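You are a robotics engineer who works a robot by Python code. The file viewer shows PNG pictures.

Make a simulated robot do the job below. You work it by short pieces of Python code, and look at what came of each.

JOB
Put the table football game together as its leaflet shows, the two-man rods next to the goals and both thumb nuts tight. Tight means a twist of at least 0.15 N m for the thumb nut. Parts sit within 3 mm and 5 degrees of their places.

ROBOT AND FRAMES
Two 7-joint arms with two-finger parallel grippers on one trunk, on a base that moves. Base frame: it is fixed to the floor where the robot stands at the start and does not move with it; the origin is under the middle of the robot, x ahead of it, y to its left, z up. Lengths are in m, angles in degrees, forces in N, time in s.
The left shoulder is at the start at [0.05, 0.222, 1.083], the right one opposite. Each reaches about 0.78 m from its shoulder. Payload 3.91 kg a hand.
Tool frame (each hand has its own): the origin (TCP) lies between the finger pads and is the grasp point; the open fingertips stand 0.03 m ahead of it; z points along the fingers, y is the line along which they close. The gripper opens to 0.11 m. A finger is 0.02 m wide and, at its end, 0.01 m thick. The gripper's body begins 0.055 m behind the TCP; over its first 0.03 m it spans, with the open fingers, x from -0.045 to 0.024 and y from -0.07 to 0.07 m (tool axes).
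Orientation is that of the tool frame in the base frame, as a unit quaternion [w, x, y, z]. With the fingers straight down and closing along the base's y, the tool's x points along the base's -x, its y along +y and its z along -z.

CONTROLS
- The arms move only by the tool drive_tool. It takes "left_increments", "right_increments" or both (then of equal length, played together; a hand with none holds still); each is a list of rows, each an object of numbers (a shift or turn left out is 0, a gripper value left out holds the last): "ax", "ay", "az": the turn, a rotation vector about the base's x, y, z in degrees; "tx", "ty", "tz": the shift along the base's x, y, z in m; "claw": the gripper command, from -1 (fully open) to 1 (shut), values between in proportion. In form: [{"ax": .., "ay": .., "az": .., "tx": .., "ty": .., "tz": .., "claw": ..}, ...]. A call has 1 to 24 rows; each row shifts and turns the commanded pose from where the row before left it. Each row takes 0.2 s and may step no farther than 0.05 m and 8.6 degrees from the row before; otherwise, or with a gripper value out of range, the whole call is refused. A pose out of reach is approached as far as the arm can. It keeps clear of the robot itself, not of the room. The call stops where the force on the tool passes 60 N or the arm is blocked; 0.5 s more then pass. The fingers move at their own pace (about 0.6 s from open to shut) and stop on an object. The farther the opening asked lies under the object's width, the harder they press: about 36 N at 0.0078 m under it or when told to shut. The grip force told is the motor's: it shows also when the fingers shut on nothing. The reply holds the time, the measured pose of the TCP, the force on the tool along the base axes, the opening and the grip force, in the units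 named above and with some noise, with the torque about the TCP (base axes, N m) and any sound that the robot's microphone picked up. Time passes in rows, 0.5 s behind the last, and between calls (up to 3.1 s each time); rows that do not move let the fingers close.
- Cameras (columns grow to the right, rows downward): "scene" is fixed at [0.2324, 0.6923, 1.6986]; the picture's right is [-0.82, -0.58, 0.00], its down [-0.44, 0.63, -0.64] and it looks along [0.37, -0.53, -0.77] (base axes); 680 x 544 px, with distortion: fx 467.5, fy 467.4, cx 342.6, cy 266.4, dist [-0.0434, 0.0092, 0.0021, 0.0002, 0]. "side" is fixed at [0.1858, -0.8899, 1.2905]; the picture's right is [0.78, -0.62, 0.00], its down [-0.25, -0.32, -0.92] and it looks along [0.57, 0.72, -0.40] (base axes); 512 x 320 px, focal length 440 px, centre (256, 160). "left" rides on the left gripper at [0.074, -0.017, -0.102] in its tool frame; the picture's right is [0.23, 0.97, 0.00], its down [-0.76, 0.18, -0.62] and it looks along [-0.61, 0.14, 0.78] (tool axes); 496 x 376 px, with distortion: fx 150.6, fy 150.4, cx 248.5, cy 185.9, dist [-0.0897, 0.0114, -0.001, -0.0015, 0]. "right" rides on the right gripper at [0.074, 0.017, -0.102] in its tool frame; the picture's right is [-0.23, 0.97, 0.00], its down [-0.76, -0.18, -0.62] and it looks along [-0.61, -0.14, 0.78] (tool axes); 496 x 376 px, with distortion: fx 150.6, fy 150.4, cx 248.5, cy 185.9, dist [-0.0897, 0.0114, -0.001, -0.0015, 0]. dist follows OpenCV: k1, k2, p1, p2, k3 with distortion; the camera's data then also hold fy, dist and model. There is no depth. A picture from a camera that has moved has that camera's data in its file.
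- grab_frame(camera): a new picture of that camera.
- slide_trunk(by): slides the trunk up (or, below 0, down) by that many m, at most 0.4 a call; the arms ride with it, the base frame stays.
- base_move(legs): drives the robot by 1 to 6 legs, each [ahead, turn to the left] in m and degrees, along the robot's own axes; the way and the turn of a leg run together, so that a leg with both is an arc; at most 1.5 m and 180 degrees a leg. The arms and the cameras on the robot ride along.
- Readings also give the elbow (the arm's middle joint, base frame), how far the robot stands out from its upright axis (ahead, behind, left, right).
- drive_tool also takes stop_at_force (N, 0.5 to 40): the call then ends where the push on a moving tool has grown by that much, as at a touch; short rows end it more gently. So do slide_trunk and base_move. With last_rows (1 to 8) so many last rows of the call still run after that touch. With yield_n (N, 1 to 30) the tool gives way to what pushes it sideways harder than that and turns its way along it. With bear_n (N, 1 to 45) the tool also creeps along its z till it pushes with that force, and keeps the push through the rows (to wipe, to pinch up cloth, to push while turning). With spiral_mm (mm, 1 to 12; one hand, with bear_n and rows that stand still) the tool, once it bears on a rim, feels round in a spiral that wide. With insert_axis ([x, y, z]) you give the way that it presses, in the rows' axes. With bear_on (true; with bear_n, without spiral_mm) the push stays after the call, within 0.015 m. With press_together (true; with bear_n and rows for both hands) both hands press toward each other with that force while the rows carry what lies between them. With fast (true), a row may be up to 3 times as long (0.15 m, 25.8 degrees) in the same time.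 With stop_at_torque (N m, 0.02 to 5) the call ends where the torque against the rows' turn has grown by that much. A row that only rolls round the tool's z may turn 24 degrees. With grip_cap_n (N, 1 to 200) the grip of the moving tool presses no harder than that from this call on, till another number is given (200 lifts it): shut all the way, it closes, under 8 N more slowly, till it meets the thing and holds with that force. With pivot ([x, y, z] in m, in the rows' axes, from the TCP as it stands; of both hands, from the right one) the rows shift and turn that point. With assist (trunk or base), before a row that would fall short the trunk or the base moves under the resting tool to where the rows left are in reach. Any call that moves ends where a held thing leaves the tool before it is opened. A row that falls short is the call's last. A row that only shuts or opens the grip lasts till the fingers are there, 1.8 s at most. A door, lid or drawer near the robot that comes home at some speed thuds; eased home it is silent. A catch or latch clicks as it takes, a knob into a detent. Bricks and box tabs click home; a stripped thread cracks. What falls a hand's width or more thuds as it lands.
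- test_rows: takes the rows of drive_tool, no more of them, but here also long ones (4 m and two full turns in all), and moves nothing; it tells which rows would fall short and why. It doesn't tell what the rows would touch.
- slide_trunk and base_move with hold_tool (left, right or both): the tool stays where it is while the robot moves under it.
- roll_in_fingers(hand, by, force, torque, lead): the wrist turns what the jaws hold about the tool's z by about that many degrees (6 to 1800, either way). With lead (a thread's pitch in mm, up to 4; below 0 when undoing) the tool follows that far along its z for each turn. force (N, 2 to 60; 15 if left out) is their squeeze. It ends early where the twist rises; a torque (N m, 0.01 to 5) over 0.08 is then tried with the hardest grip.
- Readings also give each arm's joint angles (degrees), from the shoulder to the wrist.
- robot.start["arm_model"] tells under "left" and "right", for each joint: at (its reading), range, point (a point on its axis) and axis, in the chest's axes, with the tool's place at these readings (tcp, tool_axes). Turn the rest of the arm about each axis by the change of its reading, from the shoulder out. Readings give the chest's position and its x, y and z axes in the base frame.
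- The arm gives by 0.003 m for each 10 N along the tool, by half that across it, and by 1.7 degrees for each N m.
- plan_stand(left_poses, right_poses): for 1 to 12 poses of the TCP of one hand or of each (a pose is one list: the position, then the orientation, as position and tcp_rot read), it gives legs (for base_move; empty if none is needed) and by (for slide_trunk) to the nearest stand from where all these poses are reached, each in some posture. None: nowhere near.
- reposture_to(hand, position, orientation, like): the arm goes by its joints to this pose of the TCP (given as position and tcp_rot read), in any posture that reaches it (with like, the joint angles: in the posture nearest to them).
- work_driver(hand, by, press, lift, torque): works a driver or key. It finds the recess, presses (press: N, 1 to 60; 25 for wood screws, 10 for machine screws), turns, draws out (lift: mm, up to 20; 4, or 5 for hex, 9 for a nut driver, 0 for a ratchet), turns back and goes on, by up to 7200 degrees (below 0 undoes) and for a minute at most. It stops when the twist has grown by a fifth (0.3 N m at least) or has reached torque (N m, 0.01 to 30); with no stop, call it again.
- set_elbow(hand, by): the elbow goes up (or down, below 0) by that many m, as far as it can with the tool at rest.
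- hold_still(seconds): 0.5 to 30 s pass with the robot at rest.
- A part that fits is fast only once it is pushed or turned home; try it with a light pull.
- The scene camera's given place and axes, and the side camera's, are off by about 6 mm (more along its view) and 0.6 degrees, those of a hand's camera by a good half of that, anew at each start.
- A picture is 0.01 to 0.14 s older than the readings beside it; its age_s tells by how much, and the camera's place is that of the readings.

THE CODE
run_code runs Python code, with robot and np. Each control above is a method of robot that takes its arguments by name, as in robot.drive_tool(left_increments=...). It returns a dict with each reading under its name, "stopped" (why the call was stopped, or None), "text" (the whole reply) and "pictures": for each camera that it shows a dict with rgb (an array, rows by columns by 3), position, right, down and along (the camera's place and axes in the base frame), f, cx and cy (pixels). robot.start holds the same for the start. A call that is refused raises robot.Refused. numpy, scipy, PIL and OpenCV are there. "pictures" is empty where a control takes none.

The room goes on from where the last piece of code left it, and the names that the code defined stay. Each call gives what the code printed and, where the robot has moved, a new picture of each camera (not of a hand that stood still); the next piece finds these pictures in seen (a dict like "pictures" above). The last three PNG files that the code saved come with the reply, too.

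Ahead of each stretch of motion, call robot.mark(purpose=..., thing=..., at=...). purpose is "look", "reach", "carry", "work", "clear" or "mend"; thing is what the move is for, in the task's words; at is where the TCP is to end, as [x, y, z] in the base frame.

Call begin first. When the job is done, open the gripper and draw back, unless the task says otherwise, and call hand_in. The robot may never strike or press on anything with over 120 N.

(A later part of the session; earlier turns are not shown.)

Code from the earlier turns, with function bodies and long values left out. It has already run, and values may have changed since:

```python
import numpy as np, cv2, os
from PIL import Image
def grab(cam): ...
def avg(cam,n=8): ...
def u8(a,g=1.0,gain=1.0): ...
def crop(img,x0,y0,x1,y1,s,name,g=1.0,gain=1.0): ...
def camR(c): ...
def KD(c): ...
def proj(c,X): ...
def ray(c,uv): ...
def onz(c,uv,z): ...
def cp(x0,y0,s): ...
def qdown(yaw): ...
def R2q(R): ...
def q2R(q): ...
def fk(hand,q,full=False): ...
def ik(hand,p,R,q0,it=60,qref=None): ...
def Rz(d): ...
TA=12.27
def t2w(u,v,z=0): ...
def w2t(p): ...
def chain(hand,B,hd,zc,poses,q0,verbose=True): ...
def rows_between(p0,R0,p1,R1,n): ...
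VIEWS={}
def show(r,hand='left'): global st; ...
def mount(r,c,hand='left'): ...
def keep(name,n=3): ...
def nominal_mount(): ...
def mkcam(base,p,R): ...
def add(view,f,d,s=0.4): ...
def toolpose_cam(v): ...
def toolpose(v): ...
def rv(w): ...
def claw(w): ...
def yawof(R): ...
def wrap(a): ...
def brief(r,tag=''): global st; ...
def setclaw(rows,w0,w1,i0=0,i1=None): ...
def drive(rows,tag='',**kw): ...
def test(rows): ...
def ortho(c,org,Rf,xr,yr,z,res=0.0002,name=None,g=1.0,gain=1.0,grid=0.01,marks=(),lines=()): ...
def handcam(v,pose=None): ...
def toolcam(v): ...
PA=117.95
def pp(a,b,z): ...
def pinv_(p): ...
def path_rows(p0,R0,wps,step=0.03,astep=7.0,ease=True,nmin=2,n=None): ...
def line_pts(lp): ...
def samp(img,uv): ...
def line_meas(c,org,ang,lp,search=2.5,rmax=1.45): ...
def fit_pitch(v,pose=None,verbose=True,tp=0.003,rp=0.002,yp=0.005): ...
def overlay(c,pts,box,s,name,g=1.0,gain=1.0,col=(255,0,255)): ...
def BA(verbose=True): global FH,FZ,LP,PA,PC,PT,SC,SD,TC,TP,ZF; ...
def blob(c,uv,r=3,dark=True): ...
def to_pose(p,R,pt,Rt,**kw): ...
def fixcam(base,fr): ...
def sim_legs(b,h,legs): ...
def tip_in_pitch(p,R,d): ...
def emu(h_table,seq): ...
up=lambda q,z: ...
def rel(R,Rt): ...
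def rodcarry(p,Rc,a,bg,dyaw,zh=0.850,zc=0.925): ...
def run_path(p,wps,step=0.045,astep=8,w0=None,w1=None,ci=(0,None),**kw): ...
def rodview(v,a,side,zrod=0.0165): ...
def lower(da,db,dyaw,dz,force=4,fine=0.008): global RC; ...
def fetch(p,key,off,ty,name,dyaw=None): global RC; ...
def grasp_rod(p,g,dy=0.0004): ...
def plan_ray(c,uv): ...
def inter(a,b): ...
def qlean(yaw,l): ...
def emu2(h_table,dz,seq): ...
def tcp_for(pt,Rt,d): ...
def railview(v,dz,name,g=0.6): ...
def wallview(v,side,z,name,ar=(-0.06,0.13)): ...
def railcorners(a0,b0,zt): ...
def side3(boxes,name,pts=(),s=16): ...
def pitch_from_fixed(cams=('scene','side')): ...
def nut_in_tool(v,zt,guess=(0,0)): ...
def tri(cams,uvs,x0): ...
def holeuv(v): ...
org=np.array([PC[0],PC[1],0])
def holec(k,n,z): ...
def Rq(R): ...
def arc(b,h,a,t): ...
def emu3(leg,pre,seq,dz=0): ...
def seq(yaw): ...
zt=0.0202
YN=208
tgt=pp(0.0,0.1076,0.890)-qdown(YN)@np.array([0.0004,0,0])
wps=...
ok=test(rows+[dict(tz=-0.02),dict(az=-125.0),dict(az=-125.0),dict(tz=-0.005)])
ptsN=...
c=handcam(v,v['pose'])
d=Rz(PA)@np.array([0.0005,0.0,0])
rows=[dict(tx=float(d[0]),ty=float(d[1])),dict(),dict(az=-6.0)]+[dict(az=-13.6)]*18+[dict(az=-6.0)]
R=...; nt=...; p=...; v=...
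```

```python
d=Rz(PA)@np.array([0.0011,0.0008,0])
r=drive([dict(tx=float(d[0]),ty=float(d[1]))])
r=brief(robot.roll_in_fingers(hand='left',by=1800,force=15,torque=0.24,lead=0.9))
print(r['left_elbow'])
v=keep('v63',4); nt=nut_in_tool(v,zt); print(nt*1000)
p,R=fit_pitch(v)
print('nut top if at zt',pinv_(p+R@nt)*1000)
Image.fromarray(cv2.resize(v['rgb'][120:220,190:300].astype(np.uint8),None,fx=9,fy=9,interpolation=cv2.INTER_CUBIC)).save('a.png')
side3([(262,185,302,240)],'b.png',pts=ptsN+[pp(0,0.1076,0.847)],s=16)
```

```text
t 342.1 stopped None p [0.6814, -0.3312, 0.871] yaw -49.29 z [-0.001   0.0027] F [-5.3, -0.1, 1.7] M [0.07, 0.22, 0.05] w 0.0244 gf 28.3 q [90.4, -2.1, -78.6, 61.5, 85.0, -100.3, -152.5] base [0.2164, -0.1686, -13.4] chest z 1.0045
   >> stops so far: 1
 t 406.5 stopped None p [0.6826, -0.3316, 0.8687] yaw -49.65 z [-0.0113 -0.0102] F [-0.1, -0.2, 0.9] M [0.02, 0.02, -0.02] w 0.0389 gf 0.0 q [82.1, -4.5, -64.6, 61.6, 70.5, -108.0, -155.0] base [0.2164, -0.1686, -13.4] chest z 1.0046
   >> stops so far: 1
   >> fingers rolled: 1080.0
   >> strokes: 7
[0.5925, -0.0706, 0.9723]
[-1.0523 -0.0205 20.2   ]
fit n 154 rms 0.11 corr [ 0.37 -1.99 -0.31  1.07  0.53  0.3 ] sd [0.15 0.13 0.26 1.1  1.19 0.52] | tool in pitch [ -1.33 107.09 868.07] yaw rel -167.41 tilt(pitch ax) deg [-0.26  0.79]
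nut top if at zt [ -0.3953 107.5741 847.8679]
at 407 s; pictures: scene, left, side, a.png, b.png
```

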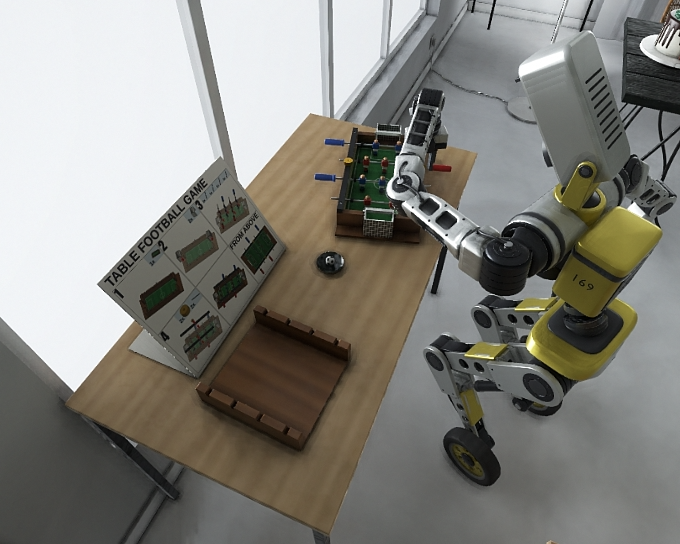

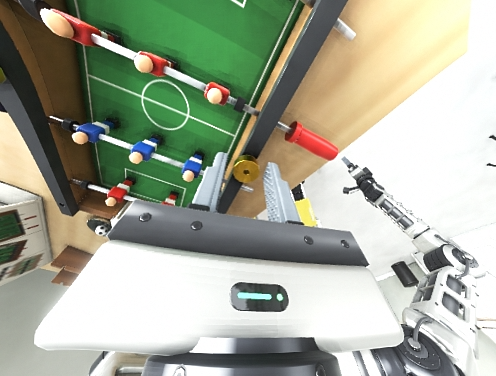

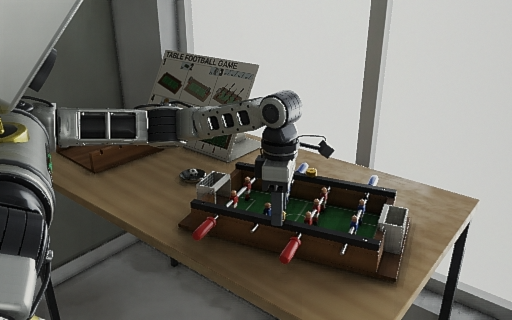

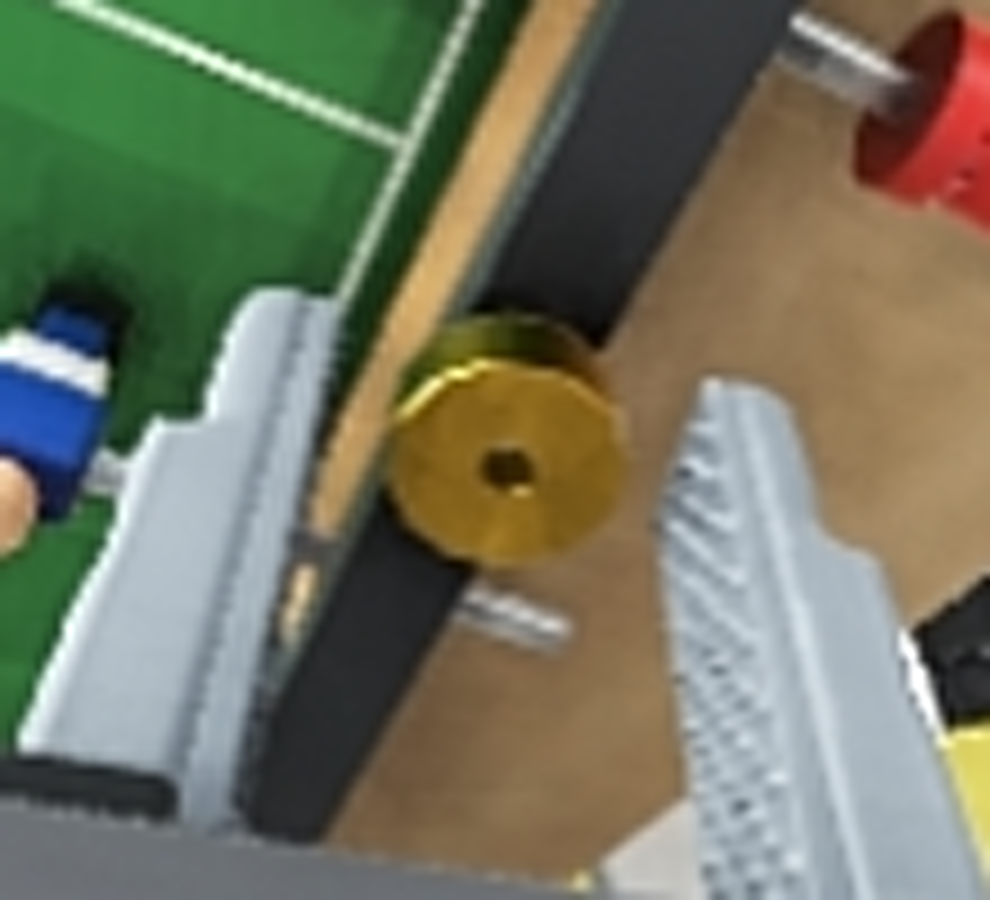

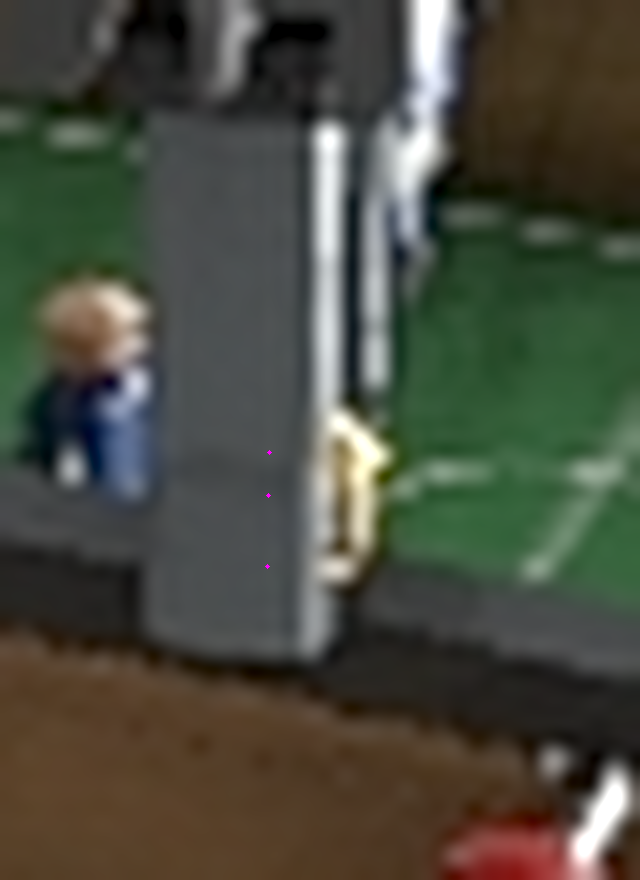

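```python
r=brief(robot.roll_in_fingers(hand='left',by=1800,force=15,torque=0.24,lead=0.9))
print(r['left_elbow'])
v=keep('v64',4); nt=nut_in_tool(v,zt); print(nt*1000)
p,R=fit_pitch(v)
print('nut top if at zt',pinv_(p+R@nt)*1000)
Image.fromarray(cv2.resize(v['rgb'][120:220,190:300].astype(np.uint8),None,fx=9,fy=9,interpolation=cv2.INTER_CUBIC)).save('a.png')
side3([(262,185,302,240)],'b.png',pts=ptsN+[pp(0,0.1076,0.847)],s=16)
```

```text
t 440.2 stopped the twist at the wrist rose to the torque asked for p [0.6812, -0.3338, 0.8674] yaw 60.57 z [-0.0032 -0.0065] F [0.4, -0.4, 0.5] M [0.03, 0.02, 0.0] w 0.0395 gf 0.1 q [78.1, -6.9, -57.3, 61.7, 61.9, -112.4, -46.6] base [0.2164, -0.1686, -13.4] chest z 1.0046
   >> stops so far: 1
   >> fingers rolled: 250.0
   >> strokes: 4
   >> stopped: the twist at the wrist rose to the torque asked for
[0.5859, -0.082, 0.9554]
[-0.1832  0.1111 20.2   ]
fit n 166 rms 0.12 corr [ 0.84  0.86 -0.13 -6.57  0.78 -0.4 ] sd [0.13 0.14 0.2  1.3  1.14 0.44] | tool in pitch [  0.69 107.03 867.4 ] yaw rel -57.21 tilt(pitch ax) deg [-0.49  0.57]
nut top if at zt [  0.3212 107.3244 847.204 ]
at 440 s; pictures: scene, left, side, a.png, b.png
```

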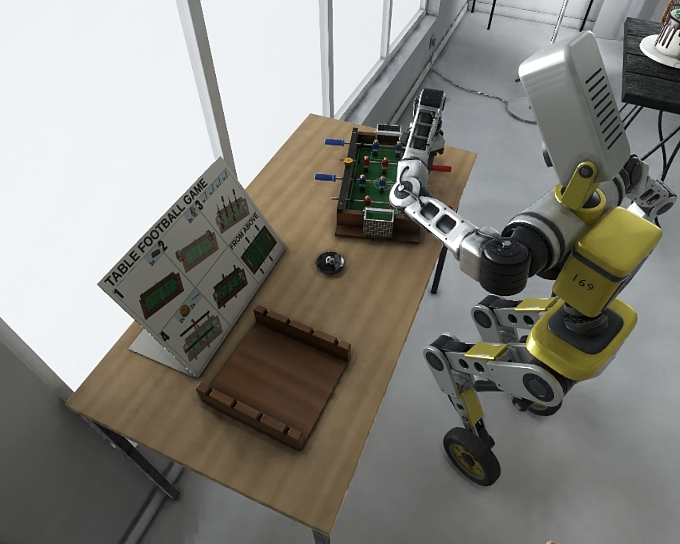

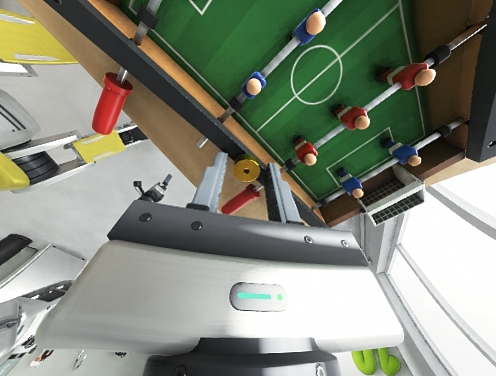

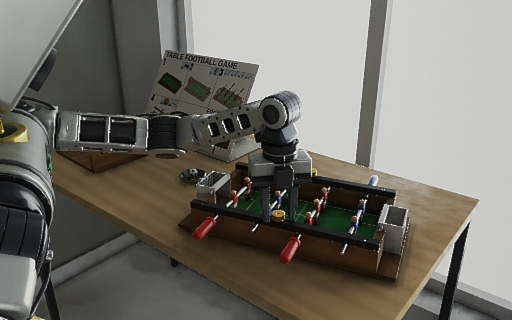

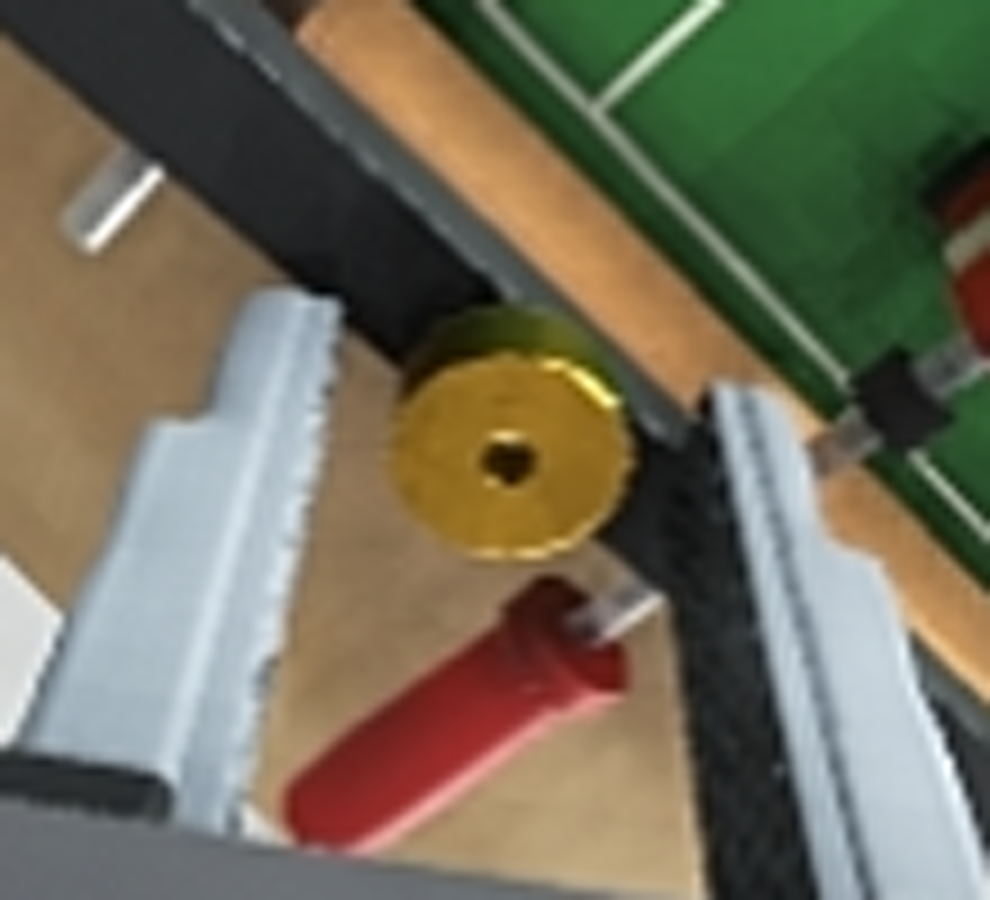

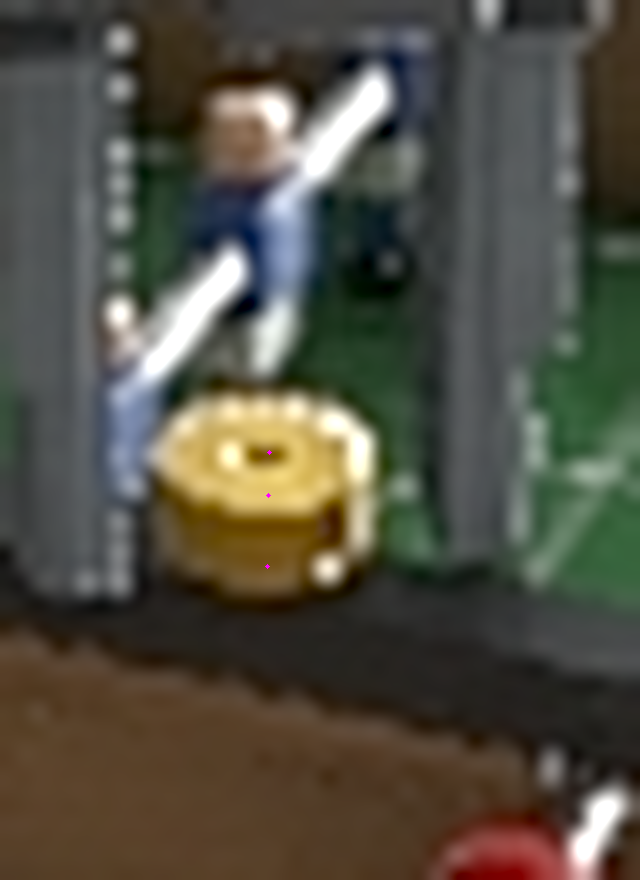

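```python
cs=[handcam(VIEWS[k],VIEWS[k]['pose']) for k in ('v63','v64')]
def holeuv(v):
    n=nut_in_tool(v,zt,guess=(-0.0005,0)); return proj(toolcam(v),n[None])[0]
x,e=tri(cs,[holeuv(VIEWS[k]) for k in ('v63','v64')],pp(0,0.108,0.845)); print('near nut top',pinv_(x)*1000,e)
# height of the visible side of the held nut
v=VIEWS['v61']; c=toolcam(v); n0=np.array([0.0004,0,0]); dr=(c['position']-n0)[:2]; dr/=np.linalg.norm(dr)
zs=np.arange(0.014,0.040,0.0005); X=np.c_[np.full(len(zs),n0[0]+dr[0]*0.0128),np.full(len(zs),n0[1]+dr[1]*0.0128),zs]
u=proj(c,X).astype(np.float32); pr=cv2.remap(c['rgb'].astype(np.float32),u[None,:,0],u[None,:,1],cv2.INTER_LINEAR)[0]
print(' '.join('%.1f:%d'%(z*1000,g) for z,g in zip(zs,pr@np.array([.3,.59,.11]))))
print(pitch_from_fixed())
p=np.array(st['left_position']); Rn=q2R(st['left_tcp_rot'])
for e_,az in ((t2w(0.47,-0.33,0.99),45),(t2w(0.45,-0.40,1.0),45),(t2w(0.42,-0.35,1.0),45)):
    rows=path_rows(p,None,[(up(p,0.90),None),((up(p,0.95)*0.75+0.25*up(e_,0.95)),[0,0,az*0.3]),(e_,[0,0,az])],step=0.04,astep=7)
    print(np.round(e_,3),len(rows)); test(rows)
```

```text
near nut top [  0.1497 107.6863 846.8315] [-0.1382 -0.1179 -0.1405  0.1133]
14.0:148 14.5:147 15.0:146 15.5:146 16.0:144 16.5:143 17.0:141 17.5:144 18.0:147 18.5:149 19.0:148 19.5:130 20.0:114 20.5:96 21.0:87 21.5:86 22.0:85 22.5:84 23.0:84 23.5:85 24.0:85 24.5:85 25.0:86 25.5:86 26.0:87 26.5:88 27.0:89 27.5:90 28.0:91 28.5:92 29.0:91 29.5:89 30.0:87 30.5:84 31.0:78 31.5:66 32.0:52 32.5:40 33.0:28 33.5:30 34.0:31 34.5:33 35.0:35 35.5:35 36.0:35 36.5:36 37.0:36 37.5:36 38.0:36 38.5:37 39.0:37 39.5:37
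pitch moved mm [0.14 0.09] deg -0.06 [78, 56]
[ 0.0001  0.0001 -0.0011]
[ 0.529 -0.223  0.99 ] 10
test: every row is in reach
[ 0.525 -0.295  1.   ] 10
test: every row is in reach
[ 0.485 -0.253  1.   ] 10
test: every row is in reach
at 440 s; pictures: scene, side
```

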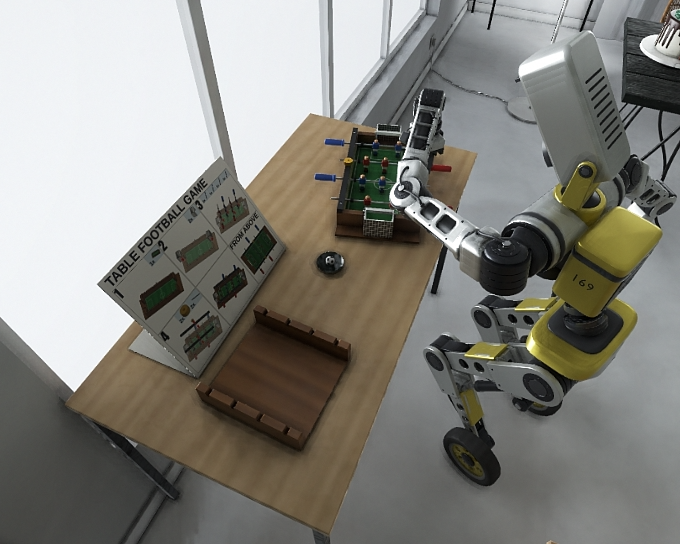

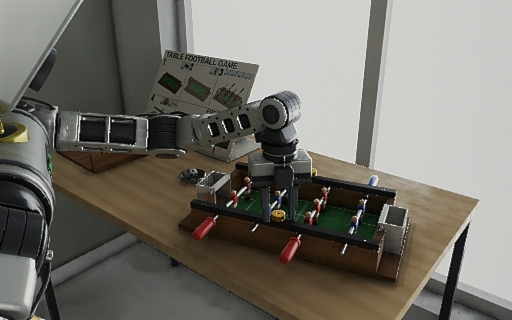

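```python
from scipy import ndimage as ndi
ZT=0.7735
def topc(k,n):
    c,uv,P=holec(k,n,ZT)
    # refine with the outer rim of the top face
    return c,P
def patch(k,n,H,half=0.04,res=0.0002):
    c,P=topc(k,n); xs=np.arange(-half,half,res); X,Y=np.meshgrid(xs,xs)
    W=np.c_[X.ravel()+P[0],Y.ravel()+P[1],np.full(X.size,ZT-H)]
    uv=proj(c,W).astype(np.float32)
    im=cv2.remap(c['rgb'].astype(np.float32),uv[:,0].reshape(X.shape),uv[:,1].reshape(X.shape),cv2.INTER_CUBIC)
    g=np.log(im@np.array([.3,.59,.11],np.float32)+5)
    d=W-c['position']; m=np.ones(X.size,bool)
    for zz in np.linspace(ZT-H,ZT,5):
        t=(zz-c['position'][2])/d[:,2]; Q=c['position'][:2]+d[:,:2]*t[:,None]; m&=np.hypot(Q[:,0]-P[0],Q[:,1]-P[1])>0.0155
    m&=(uv[:,1]>2); m=m.reshape(X.shape)
    mf=m.astype(float); G=lambda a,s:ndi.gaussian_filter(a*mf,s)/np.maximum(ndi.gaussian_filter(mf,s),1e-3)
    return (G(g,2)-G(g,9))*mf,m,np.hypot(X,Y)
ims=[]
for k in ('v4','v49','v50','v51','v58','v59'):
    b,m,rr=patch(k,np.array([0.516,0.174]),0.014); t=np.clip(128+b*2500,0,255).astype(np.uint8); t=np.ascontiguousarray(np.dstack([t]*3)); cv2.putText(t,k,(4,14),cv2.FONT_HERSHEY_SIMPLEX,0.5,(255,0,255),1); ims.append(t)
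    print(k,topc(k,np.array([0.516,0.174]))[0]['position'])
Image.fromarray(np.vstack([np.hstack(ims[:3]),np.hstack(ims[3:])])).save('a.png')
```

```text
code106:12: RuntimeWarning: invalid value encountered in log
  g=np.log(im@np.array([.3,.59,.11],np.float32)+5)
code106:21: RuntimeWarning: invalid value encountered in cast
  b,m,rr=patch(k,np.array([0.516,0.174]),0.014); t=np.clip(128+b*2500,0,255).astype(np.uint8); t=np.ascontiguousarray(np.dstack([t]*3)); cv2.putText(t,k,(4,14),cv2.FONT_HERSHEY_SIMPLEX,0.5,(255,0,255),1); ims.append(t)
v4 [0.5055 0.1158 0.93  ]
v49 [0.5351 0.1778 0.9277]
v50 [0.5373 0.179  0.8945]
v51 [0.5373 0.1789 0.8944]
v58 [0.4448 0.1993 0.9264]
v59 [0.4423 0.1966 0.8943]
at 440 s; pictures: a.png
```

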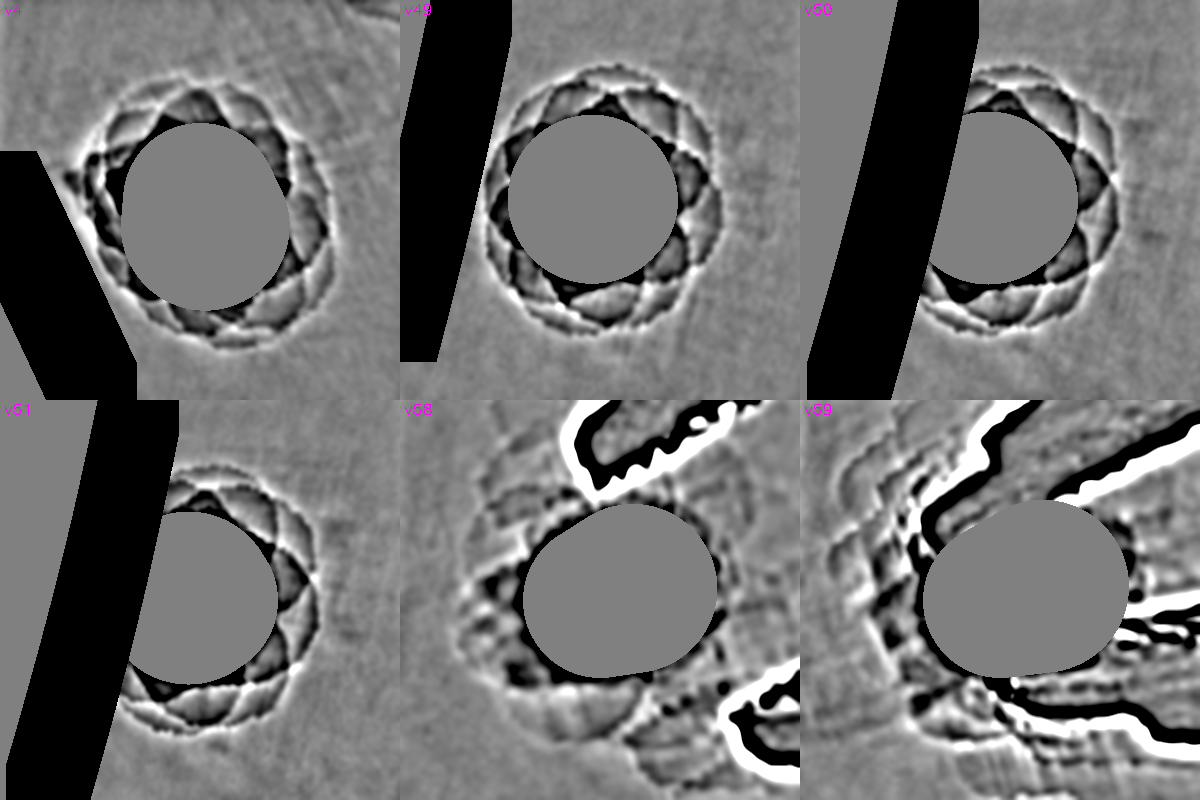

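```python
nn=np.array([0.516,0.174])
def patch2(k,H,ur=(-0.06,0.12),vr=(-0.14,0.05),res=0.0005,s1=1.5,s2=14):
    c,P=topc(k,nn); U,V=np.meshgrid(np.arange(*ur,res),np.arange(*vr,res))
    W=np.c_[U.ravel(),V.ravel(),np.zeros(U.size)]@Rz(TA).T+np.array([P[0],P[1],ZT-H])
    uv=proj(c,W).astype(np.float32)
    im=cv2.remap(c['rgb'].astype(np.float32),uv[:,0].reshape(U.shape),uv[:,1].reshape(U.shape),cv2.INTER_LINEAR)
    q=(W-c['position'])@camR(c).T
    m=((im[...,0]-im[...,2])>25)&((im[...,0]-im[...,2])<105)&(im[...,1]>0.72*im[...,0])&(im[...,0]>120)&((q[:,2]>0.02)&(uv[:,1]>2)&(uv[:,1]<215)).reshape(U.shape)
    m=ndi.binary_erosion(m,iterations=8)&(np.hypot(U,V)>0.032)
    g=np.log(np.maximum(im@np.array([.3,.59,.11],np.float32),1)); mf=m.astype(float)
    G=lambda a,s:ndi.gaussian_filter(a*mf,s)/np.maximum(ndi.gaussian_filter(mf,s),1e-3)
    return (G(g,(s1*3,s1))-G(g,s2))*mf,m
ims=[]
for k in ('v3','v4','v49','v50','v58','v59'):
    b,m=patch2(k,0.014); t=np.clip(128+b*4000,0,255).astype(np.uint8); t=np.ascontiguousarray(np.dstack([t]*3)); cv2.putText(t,k,(4,14),cv2.FONT_HERSHEY_SIMPLEX,0.5,(255,0,255),1); ims.append(t)
Image.fromarray(np.vstack([np.hstack(ims[:3]),np.hstack(ims[3:])])).save('a.png')
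Hs=np.arange(0.004,0.0261,0.002)
PT={(k,i):patch2(k,H) for k in ('v3','v4','v49','v50','v58','v59') for i,H in enumerate(Hs)}
for k1,k2 in (('v49','v58'),('v50','v59'),('v49','v59'),('v50','v58'),('v4','v58'),('v4','v59'),('v3','v58')):
    m=np.all([PT[k,i][1] for k in (k1,k2) for i in range(len(Hs))],0); m=ndi.binary_erosion(m,iterations=6)
    cc=[np.corrcoef(PT[k1,i][0][m],PT[k2,i][0][m])[0,1] for i in range(len(Hs))]
    j=int(np.argmax(cc)); pk=Hs[j]+0.002*(0.5*(cc[j-1]-cc[j+1])/(cc[j-1]-2*cc[j]+cc[j+1])) if 0<j<len(Hs)-1 else Hs[j]
    print(k1,k2,m.sum(),np.round(cc,3),'H %.1f'%(pk*1000))
```

```text
v49 v58 30647 [0.372 0.432 0.482 0.525 0.556 0.566 0.555 0.522 0.478 0.426 0.37  0.316] H 14.0
v50 v59 11188 [0.202 0.255 0.297 0.336 0.363 0.36  0.32  0.256 0.192 0.144 0.103 0.066] H 12.8
v49 v59 16775 [0.321 0.384 0.429 0.46  0.473 0.462 0.416 0.343 0.259 0.188 0.143 0.122] H 12.1
v50 v58 23266 [0.28  0.351 0.415 0.471 0.51  0.533 0.537 0.522 0.49  0.449 0.402 0.35 ] H 15.4
v4 v58 36335 [0.409 0.445 0.472 0.492 0.504 0.508 0.504 0.49  0.468 0.44  0.412 0.377] H 14.1
v4 v59 26342 [0.349 0.396 0.437 0.47  0.486 0.485 0.468 0.435 0.389 0.334 0.276 0.223] H 12.9
v3 v58 40136 [0.414 0.454 0.487 0.512 0.534 0.544 0.542 0.527 0.504 0.472 0.434 0.394] H 14.6
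at 440 s; pictures: a.png
```

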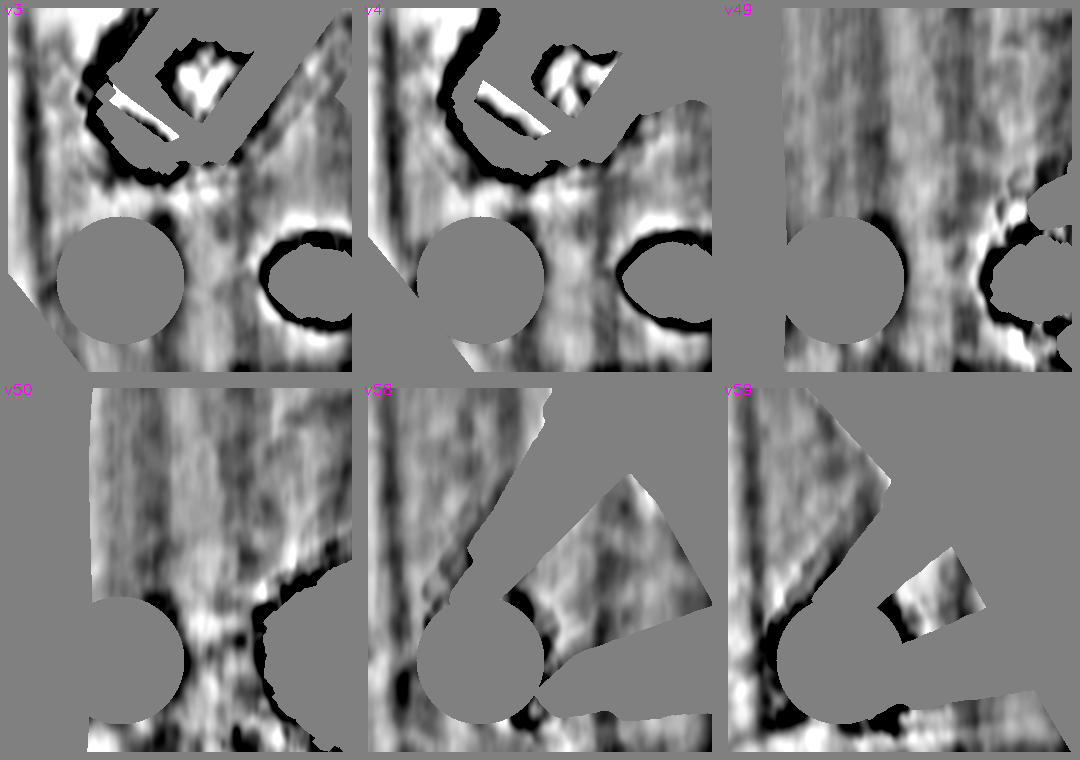

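```python
p=np.array(st['left_position']); e_=t2w(0.42,-0.35,1.0)
robot.mark(purpose="clear", thing="second thumb nut", at=e_.tolist())
rows=path_rows(p,None,[(up(p,0.90),None),((up(p,0.95)*0.75+0.25*up(e_,0.95)),[0,0,13]),(e_,[0,0,45])],step=0.04,astep=7)
setclaw(rows,0.0395,0.11,2)
if test(rows):
    r=drive(rows)
    v=keep('v65',4)
    S,_=avg('scene',6); D,_=avg('side',6)
    Image.fromarray(cv2.resize(u8(S['rgb'][110:260,310:470],0.75,1.0),None,fx=6,fy=6,interpolation=cv2.INTER_CUBIC)).save('a.png')
    Image.fromarray(cv2.resize(u8(D['rgb'][150:295,170:420],0.7,1.0),None,fx=5,fy=5,interpolation=cv2.INTER_CUBIC)).save('b.png')
    print(pitch_from_fixed())
```

```text
test: every row is in reach
 t 442.7 stopped None p [0.4841, -0.2525, 1.0003] yaw 105.69 z [ 0.0064 -0.0048] F [-0.2, 0.7, 0.6] M [-0.03, 0.01, 0.03] w 0.11 gf 0.0 q [117.4, 11.4, -78.6, 106.3, 120.4, -97.2, 38.8] base [0.2164, -0.1686, -13.4] chest z 1.004
   >> stops so far: 1
pitch moved mm [ 0.13 -0.  ] deg -0.00 [73, 63]
[ 0.0001 -0.     -0.    ]
at 443 s; pictures: scene, left, side, a.png, b.png
```

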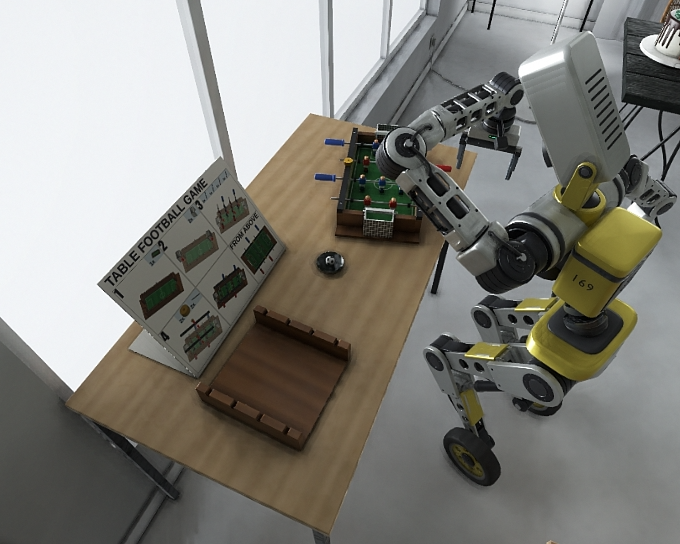

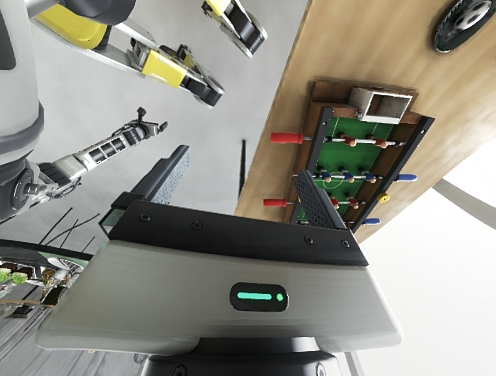

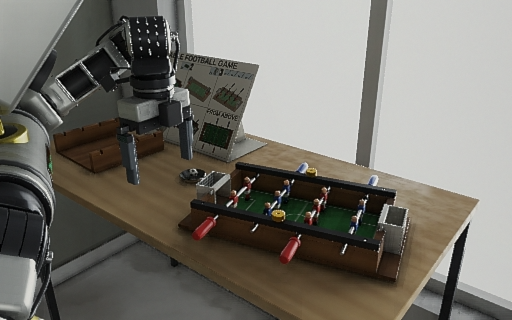

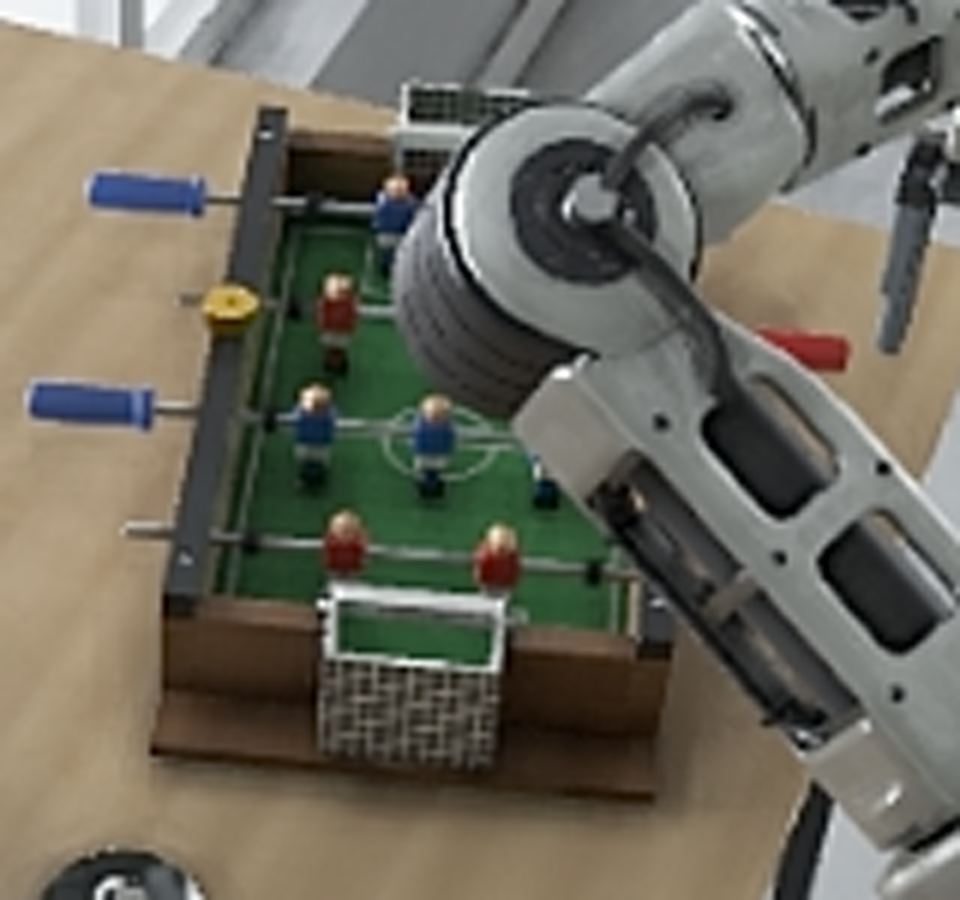

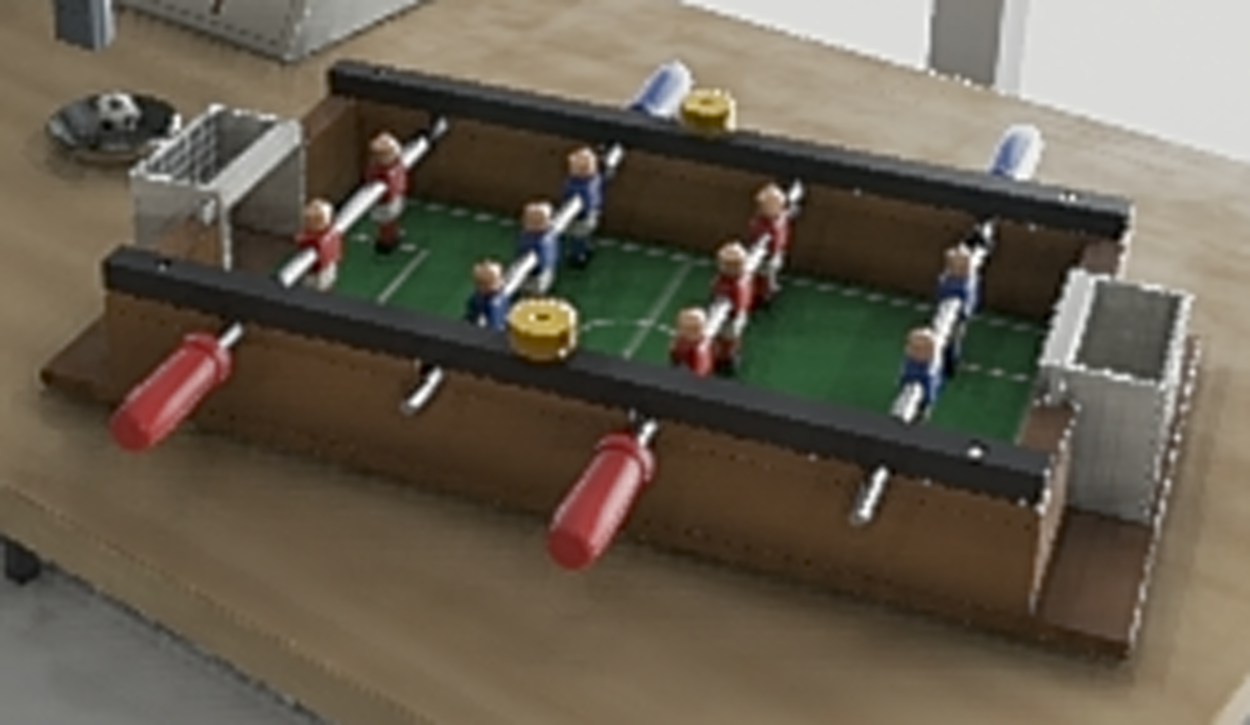

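```python
c=fixcam(SD,D)
# rectify the leaflet as seen by the side and scene cameras
src=np.float32([[222,158],[286,246],[196,374],[99,284]])  # scene: TR, BR, BL, TL
dst=np.float32([[900,0],[900,640],[0,640],[0,0]])
Lf=cv2.warpPerspective(u8(S['rgb'],0.6,1.1),cv2.getPerspectiveTransform(src,dst),(900,640),flags=cv2.INTER_CUBIC)
Image.fromarray(Lf).save('a.png')
ims=[]
for k in ('v57','v63','v64'):
    cc=handcam(VIEWS[k],VIEWS[k]['pose'])
    ims.append(ortho(cc,org,Rz(PA),(-0.21,0.21),(-0.13,0.13),0.832,res=0.0006,g=0.8,grid=0.03))
Image.fromarray(np.vstack(ims)).save('b.png')
```

```text
at 443 s; pictures: a.png, b.png
```

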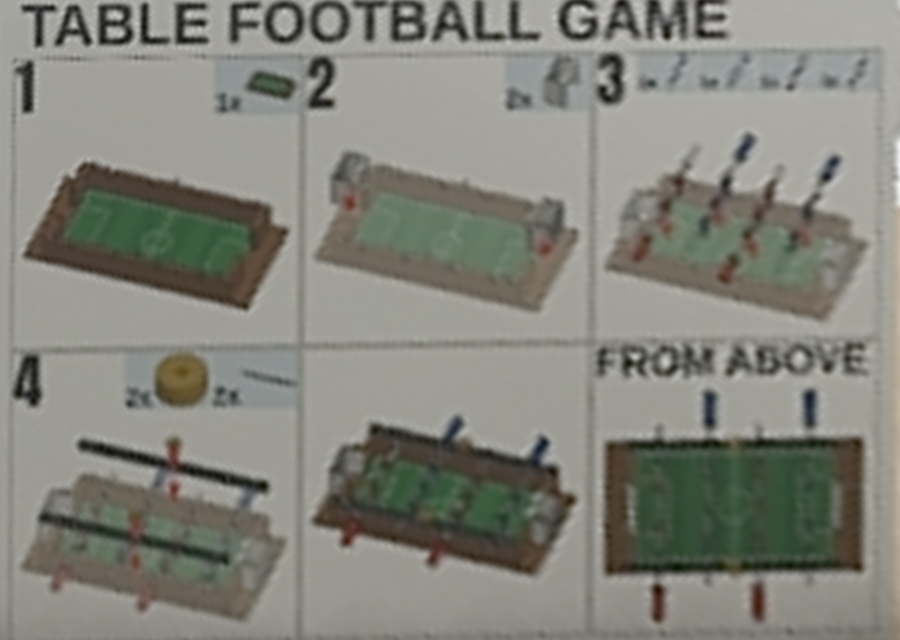

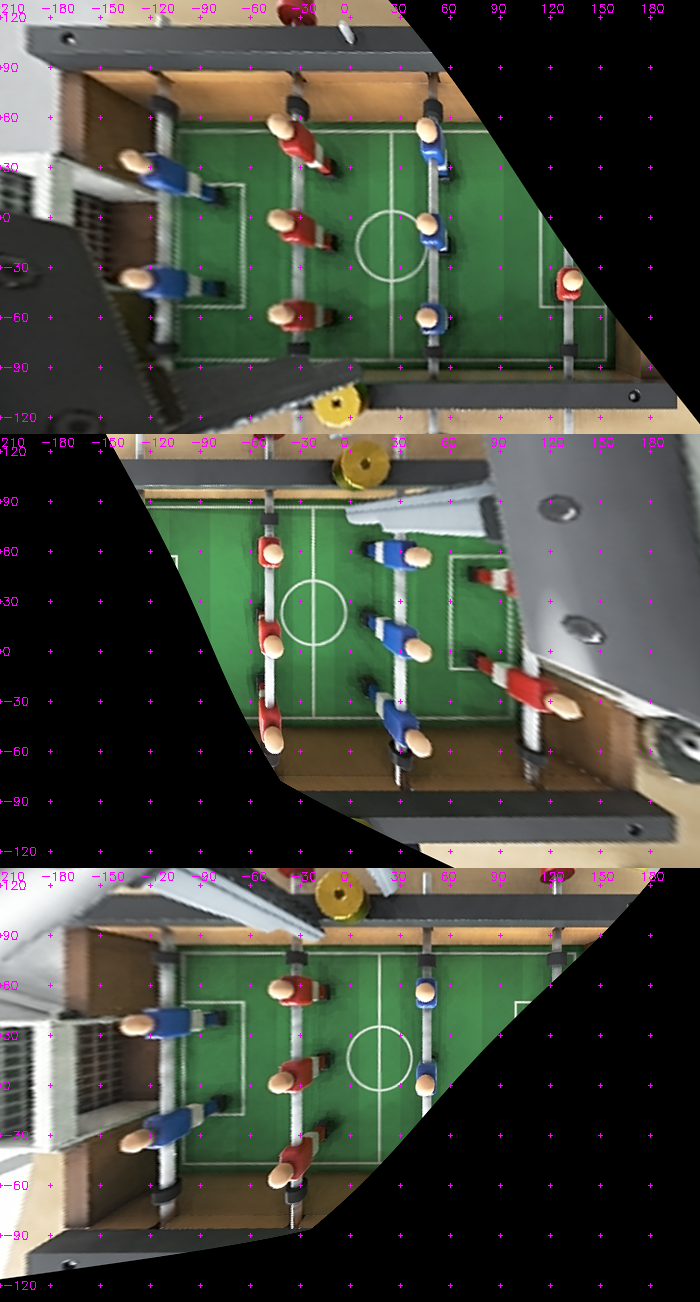

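Request:
hand_in()

```text
Handed in.
```

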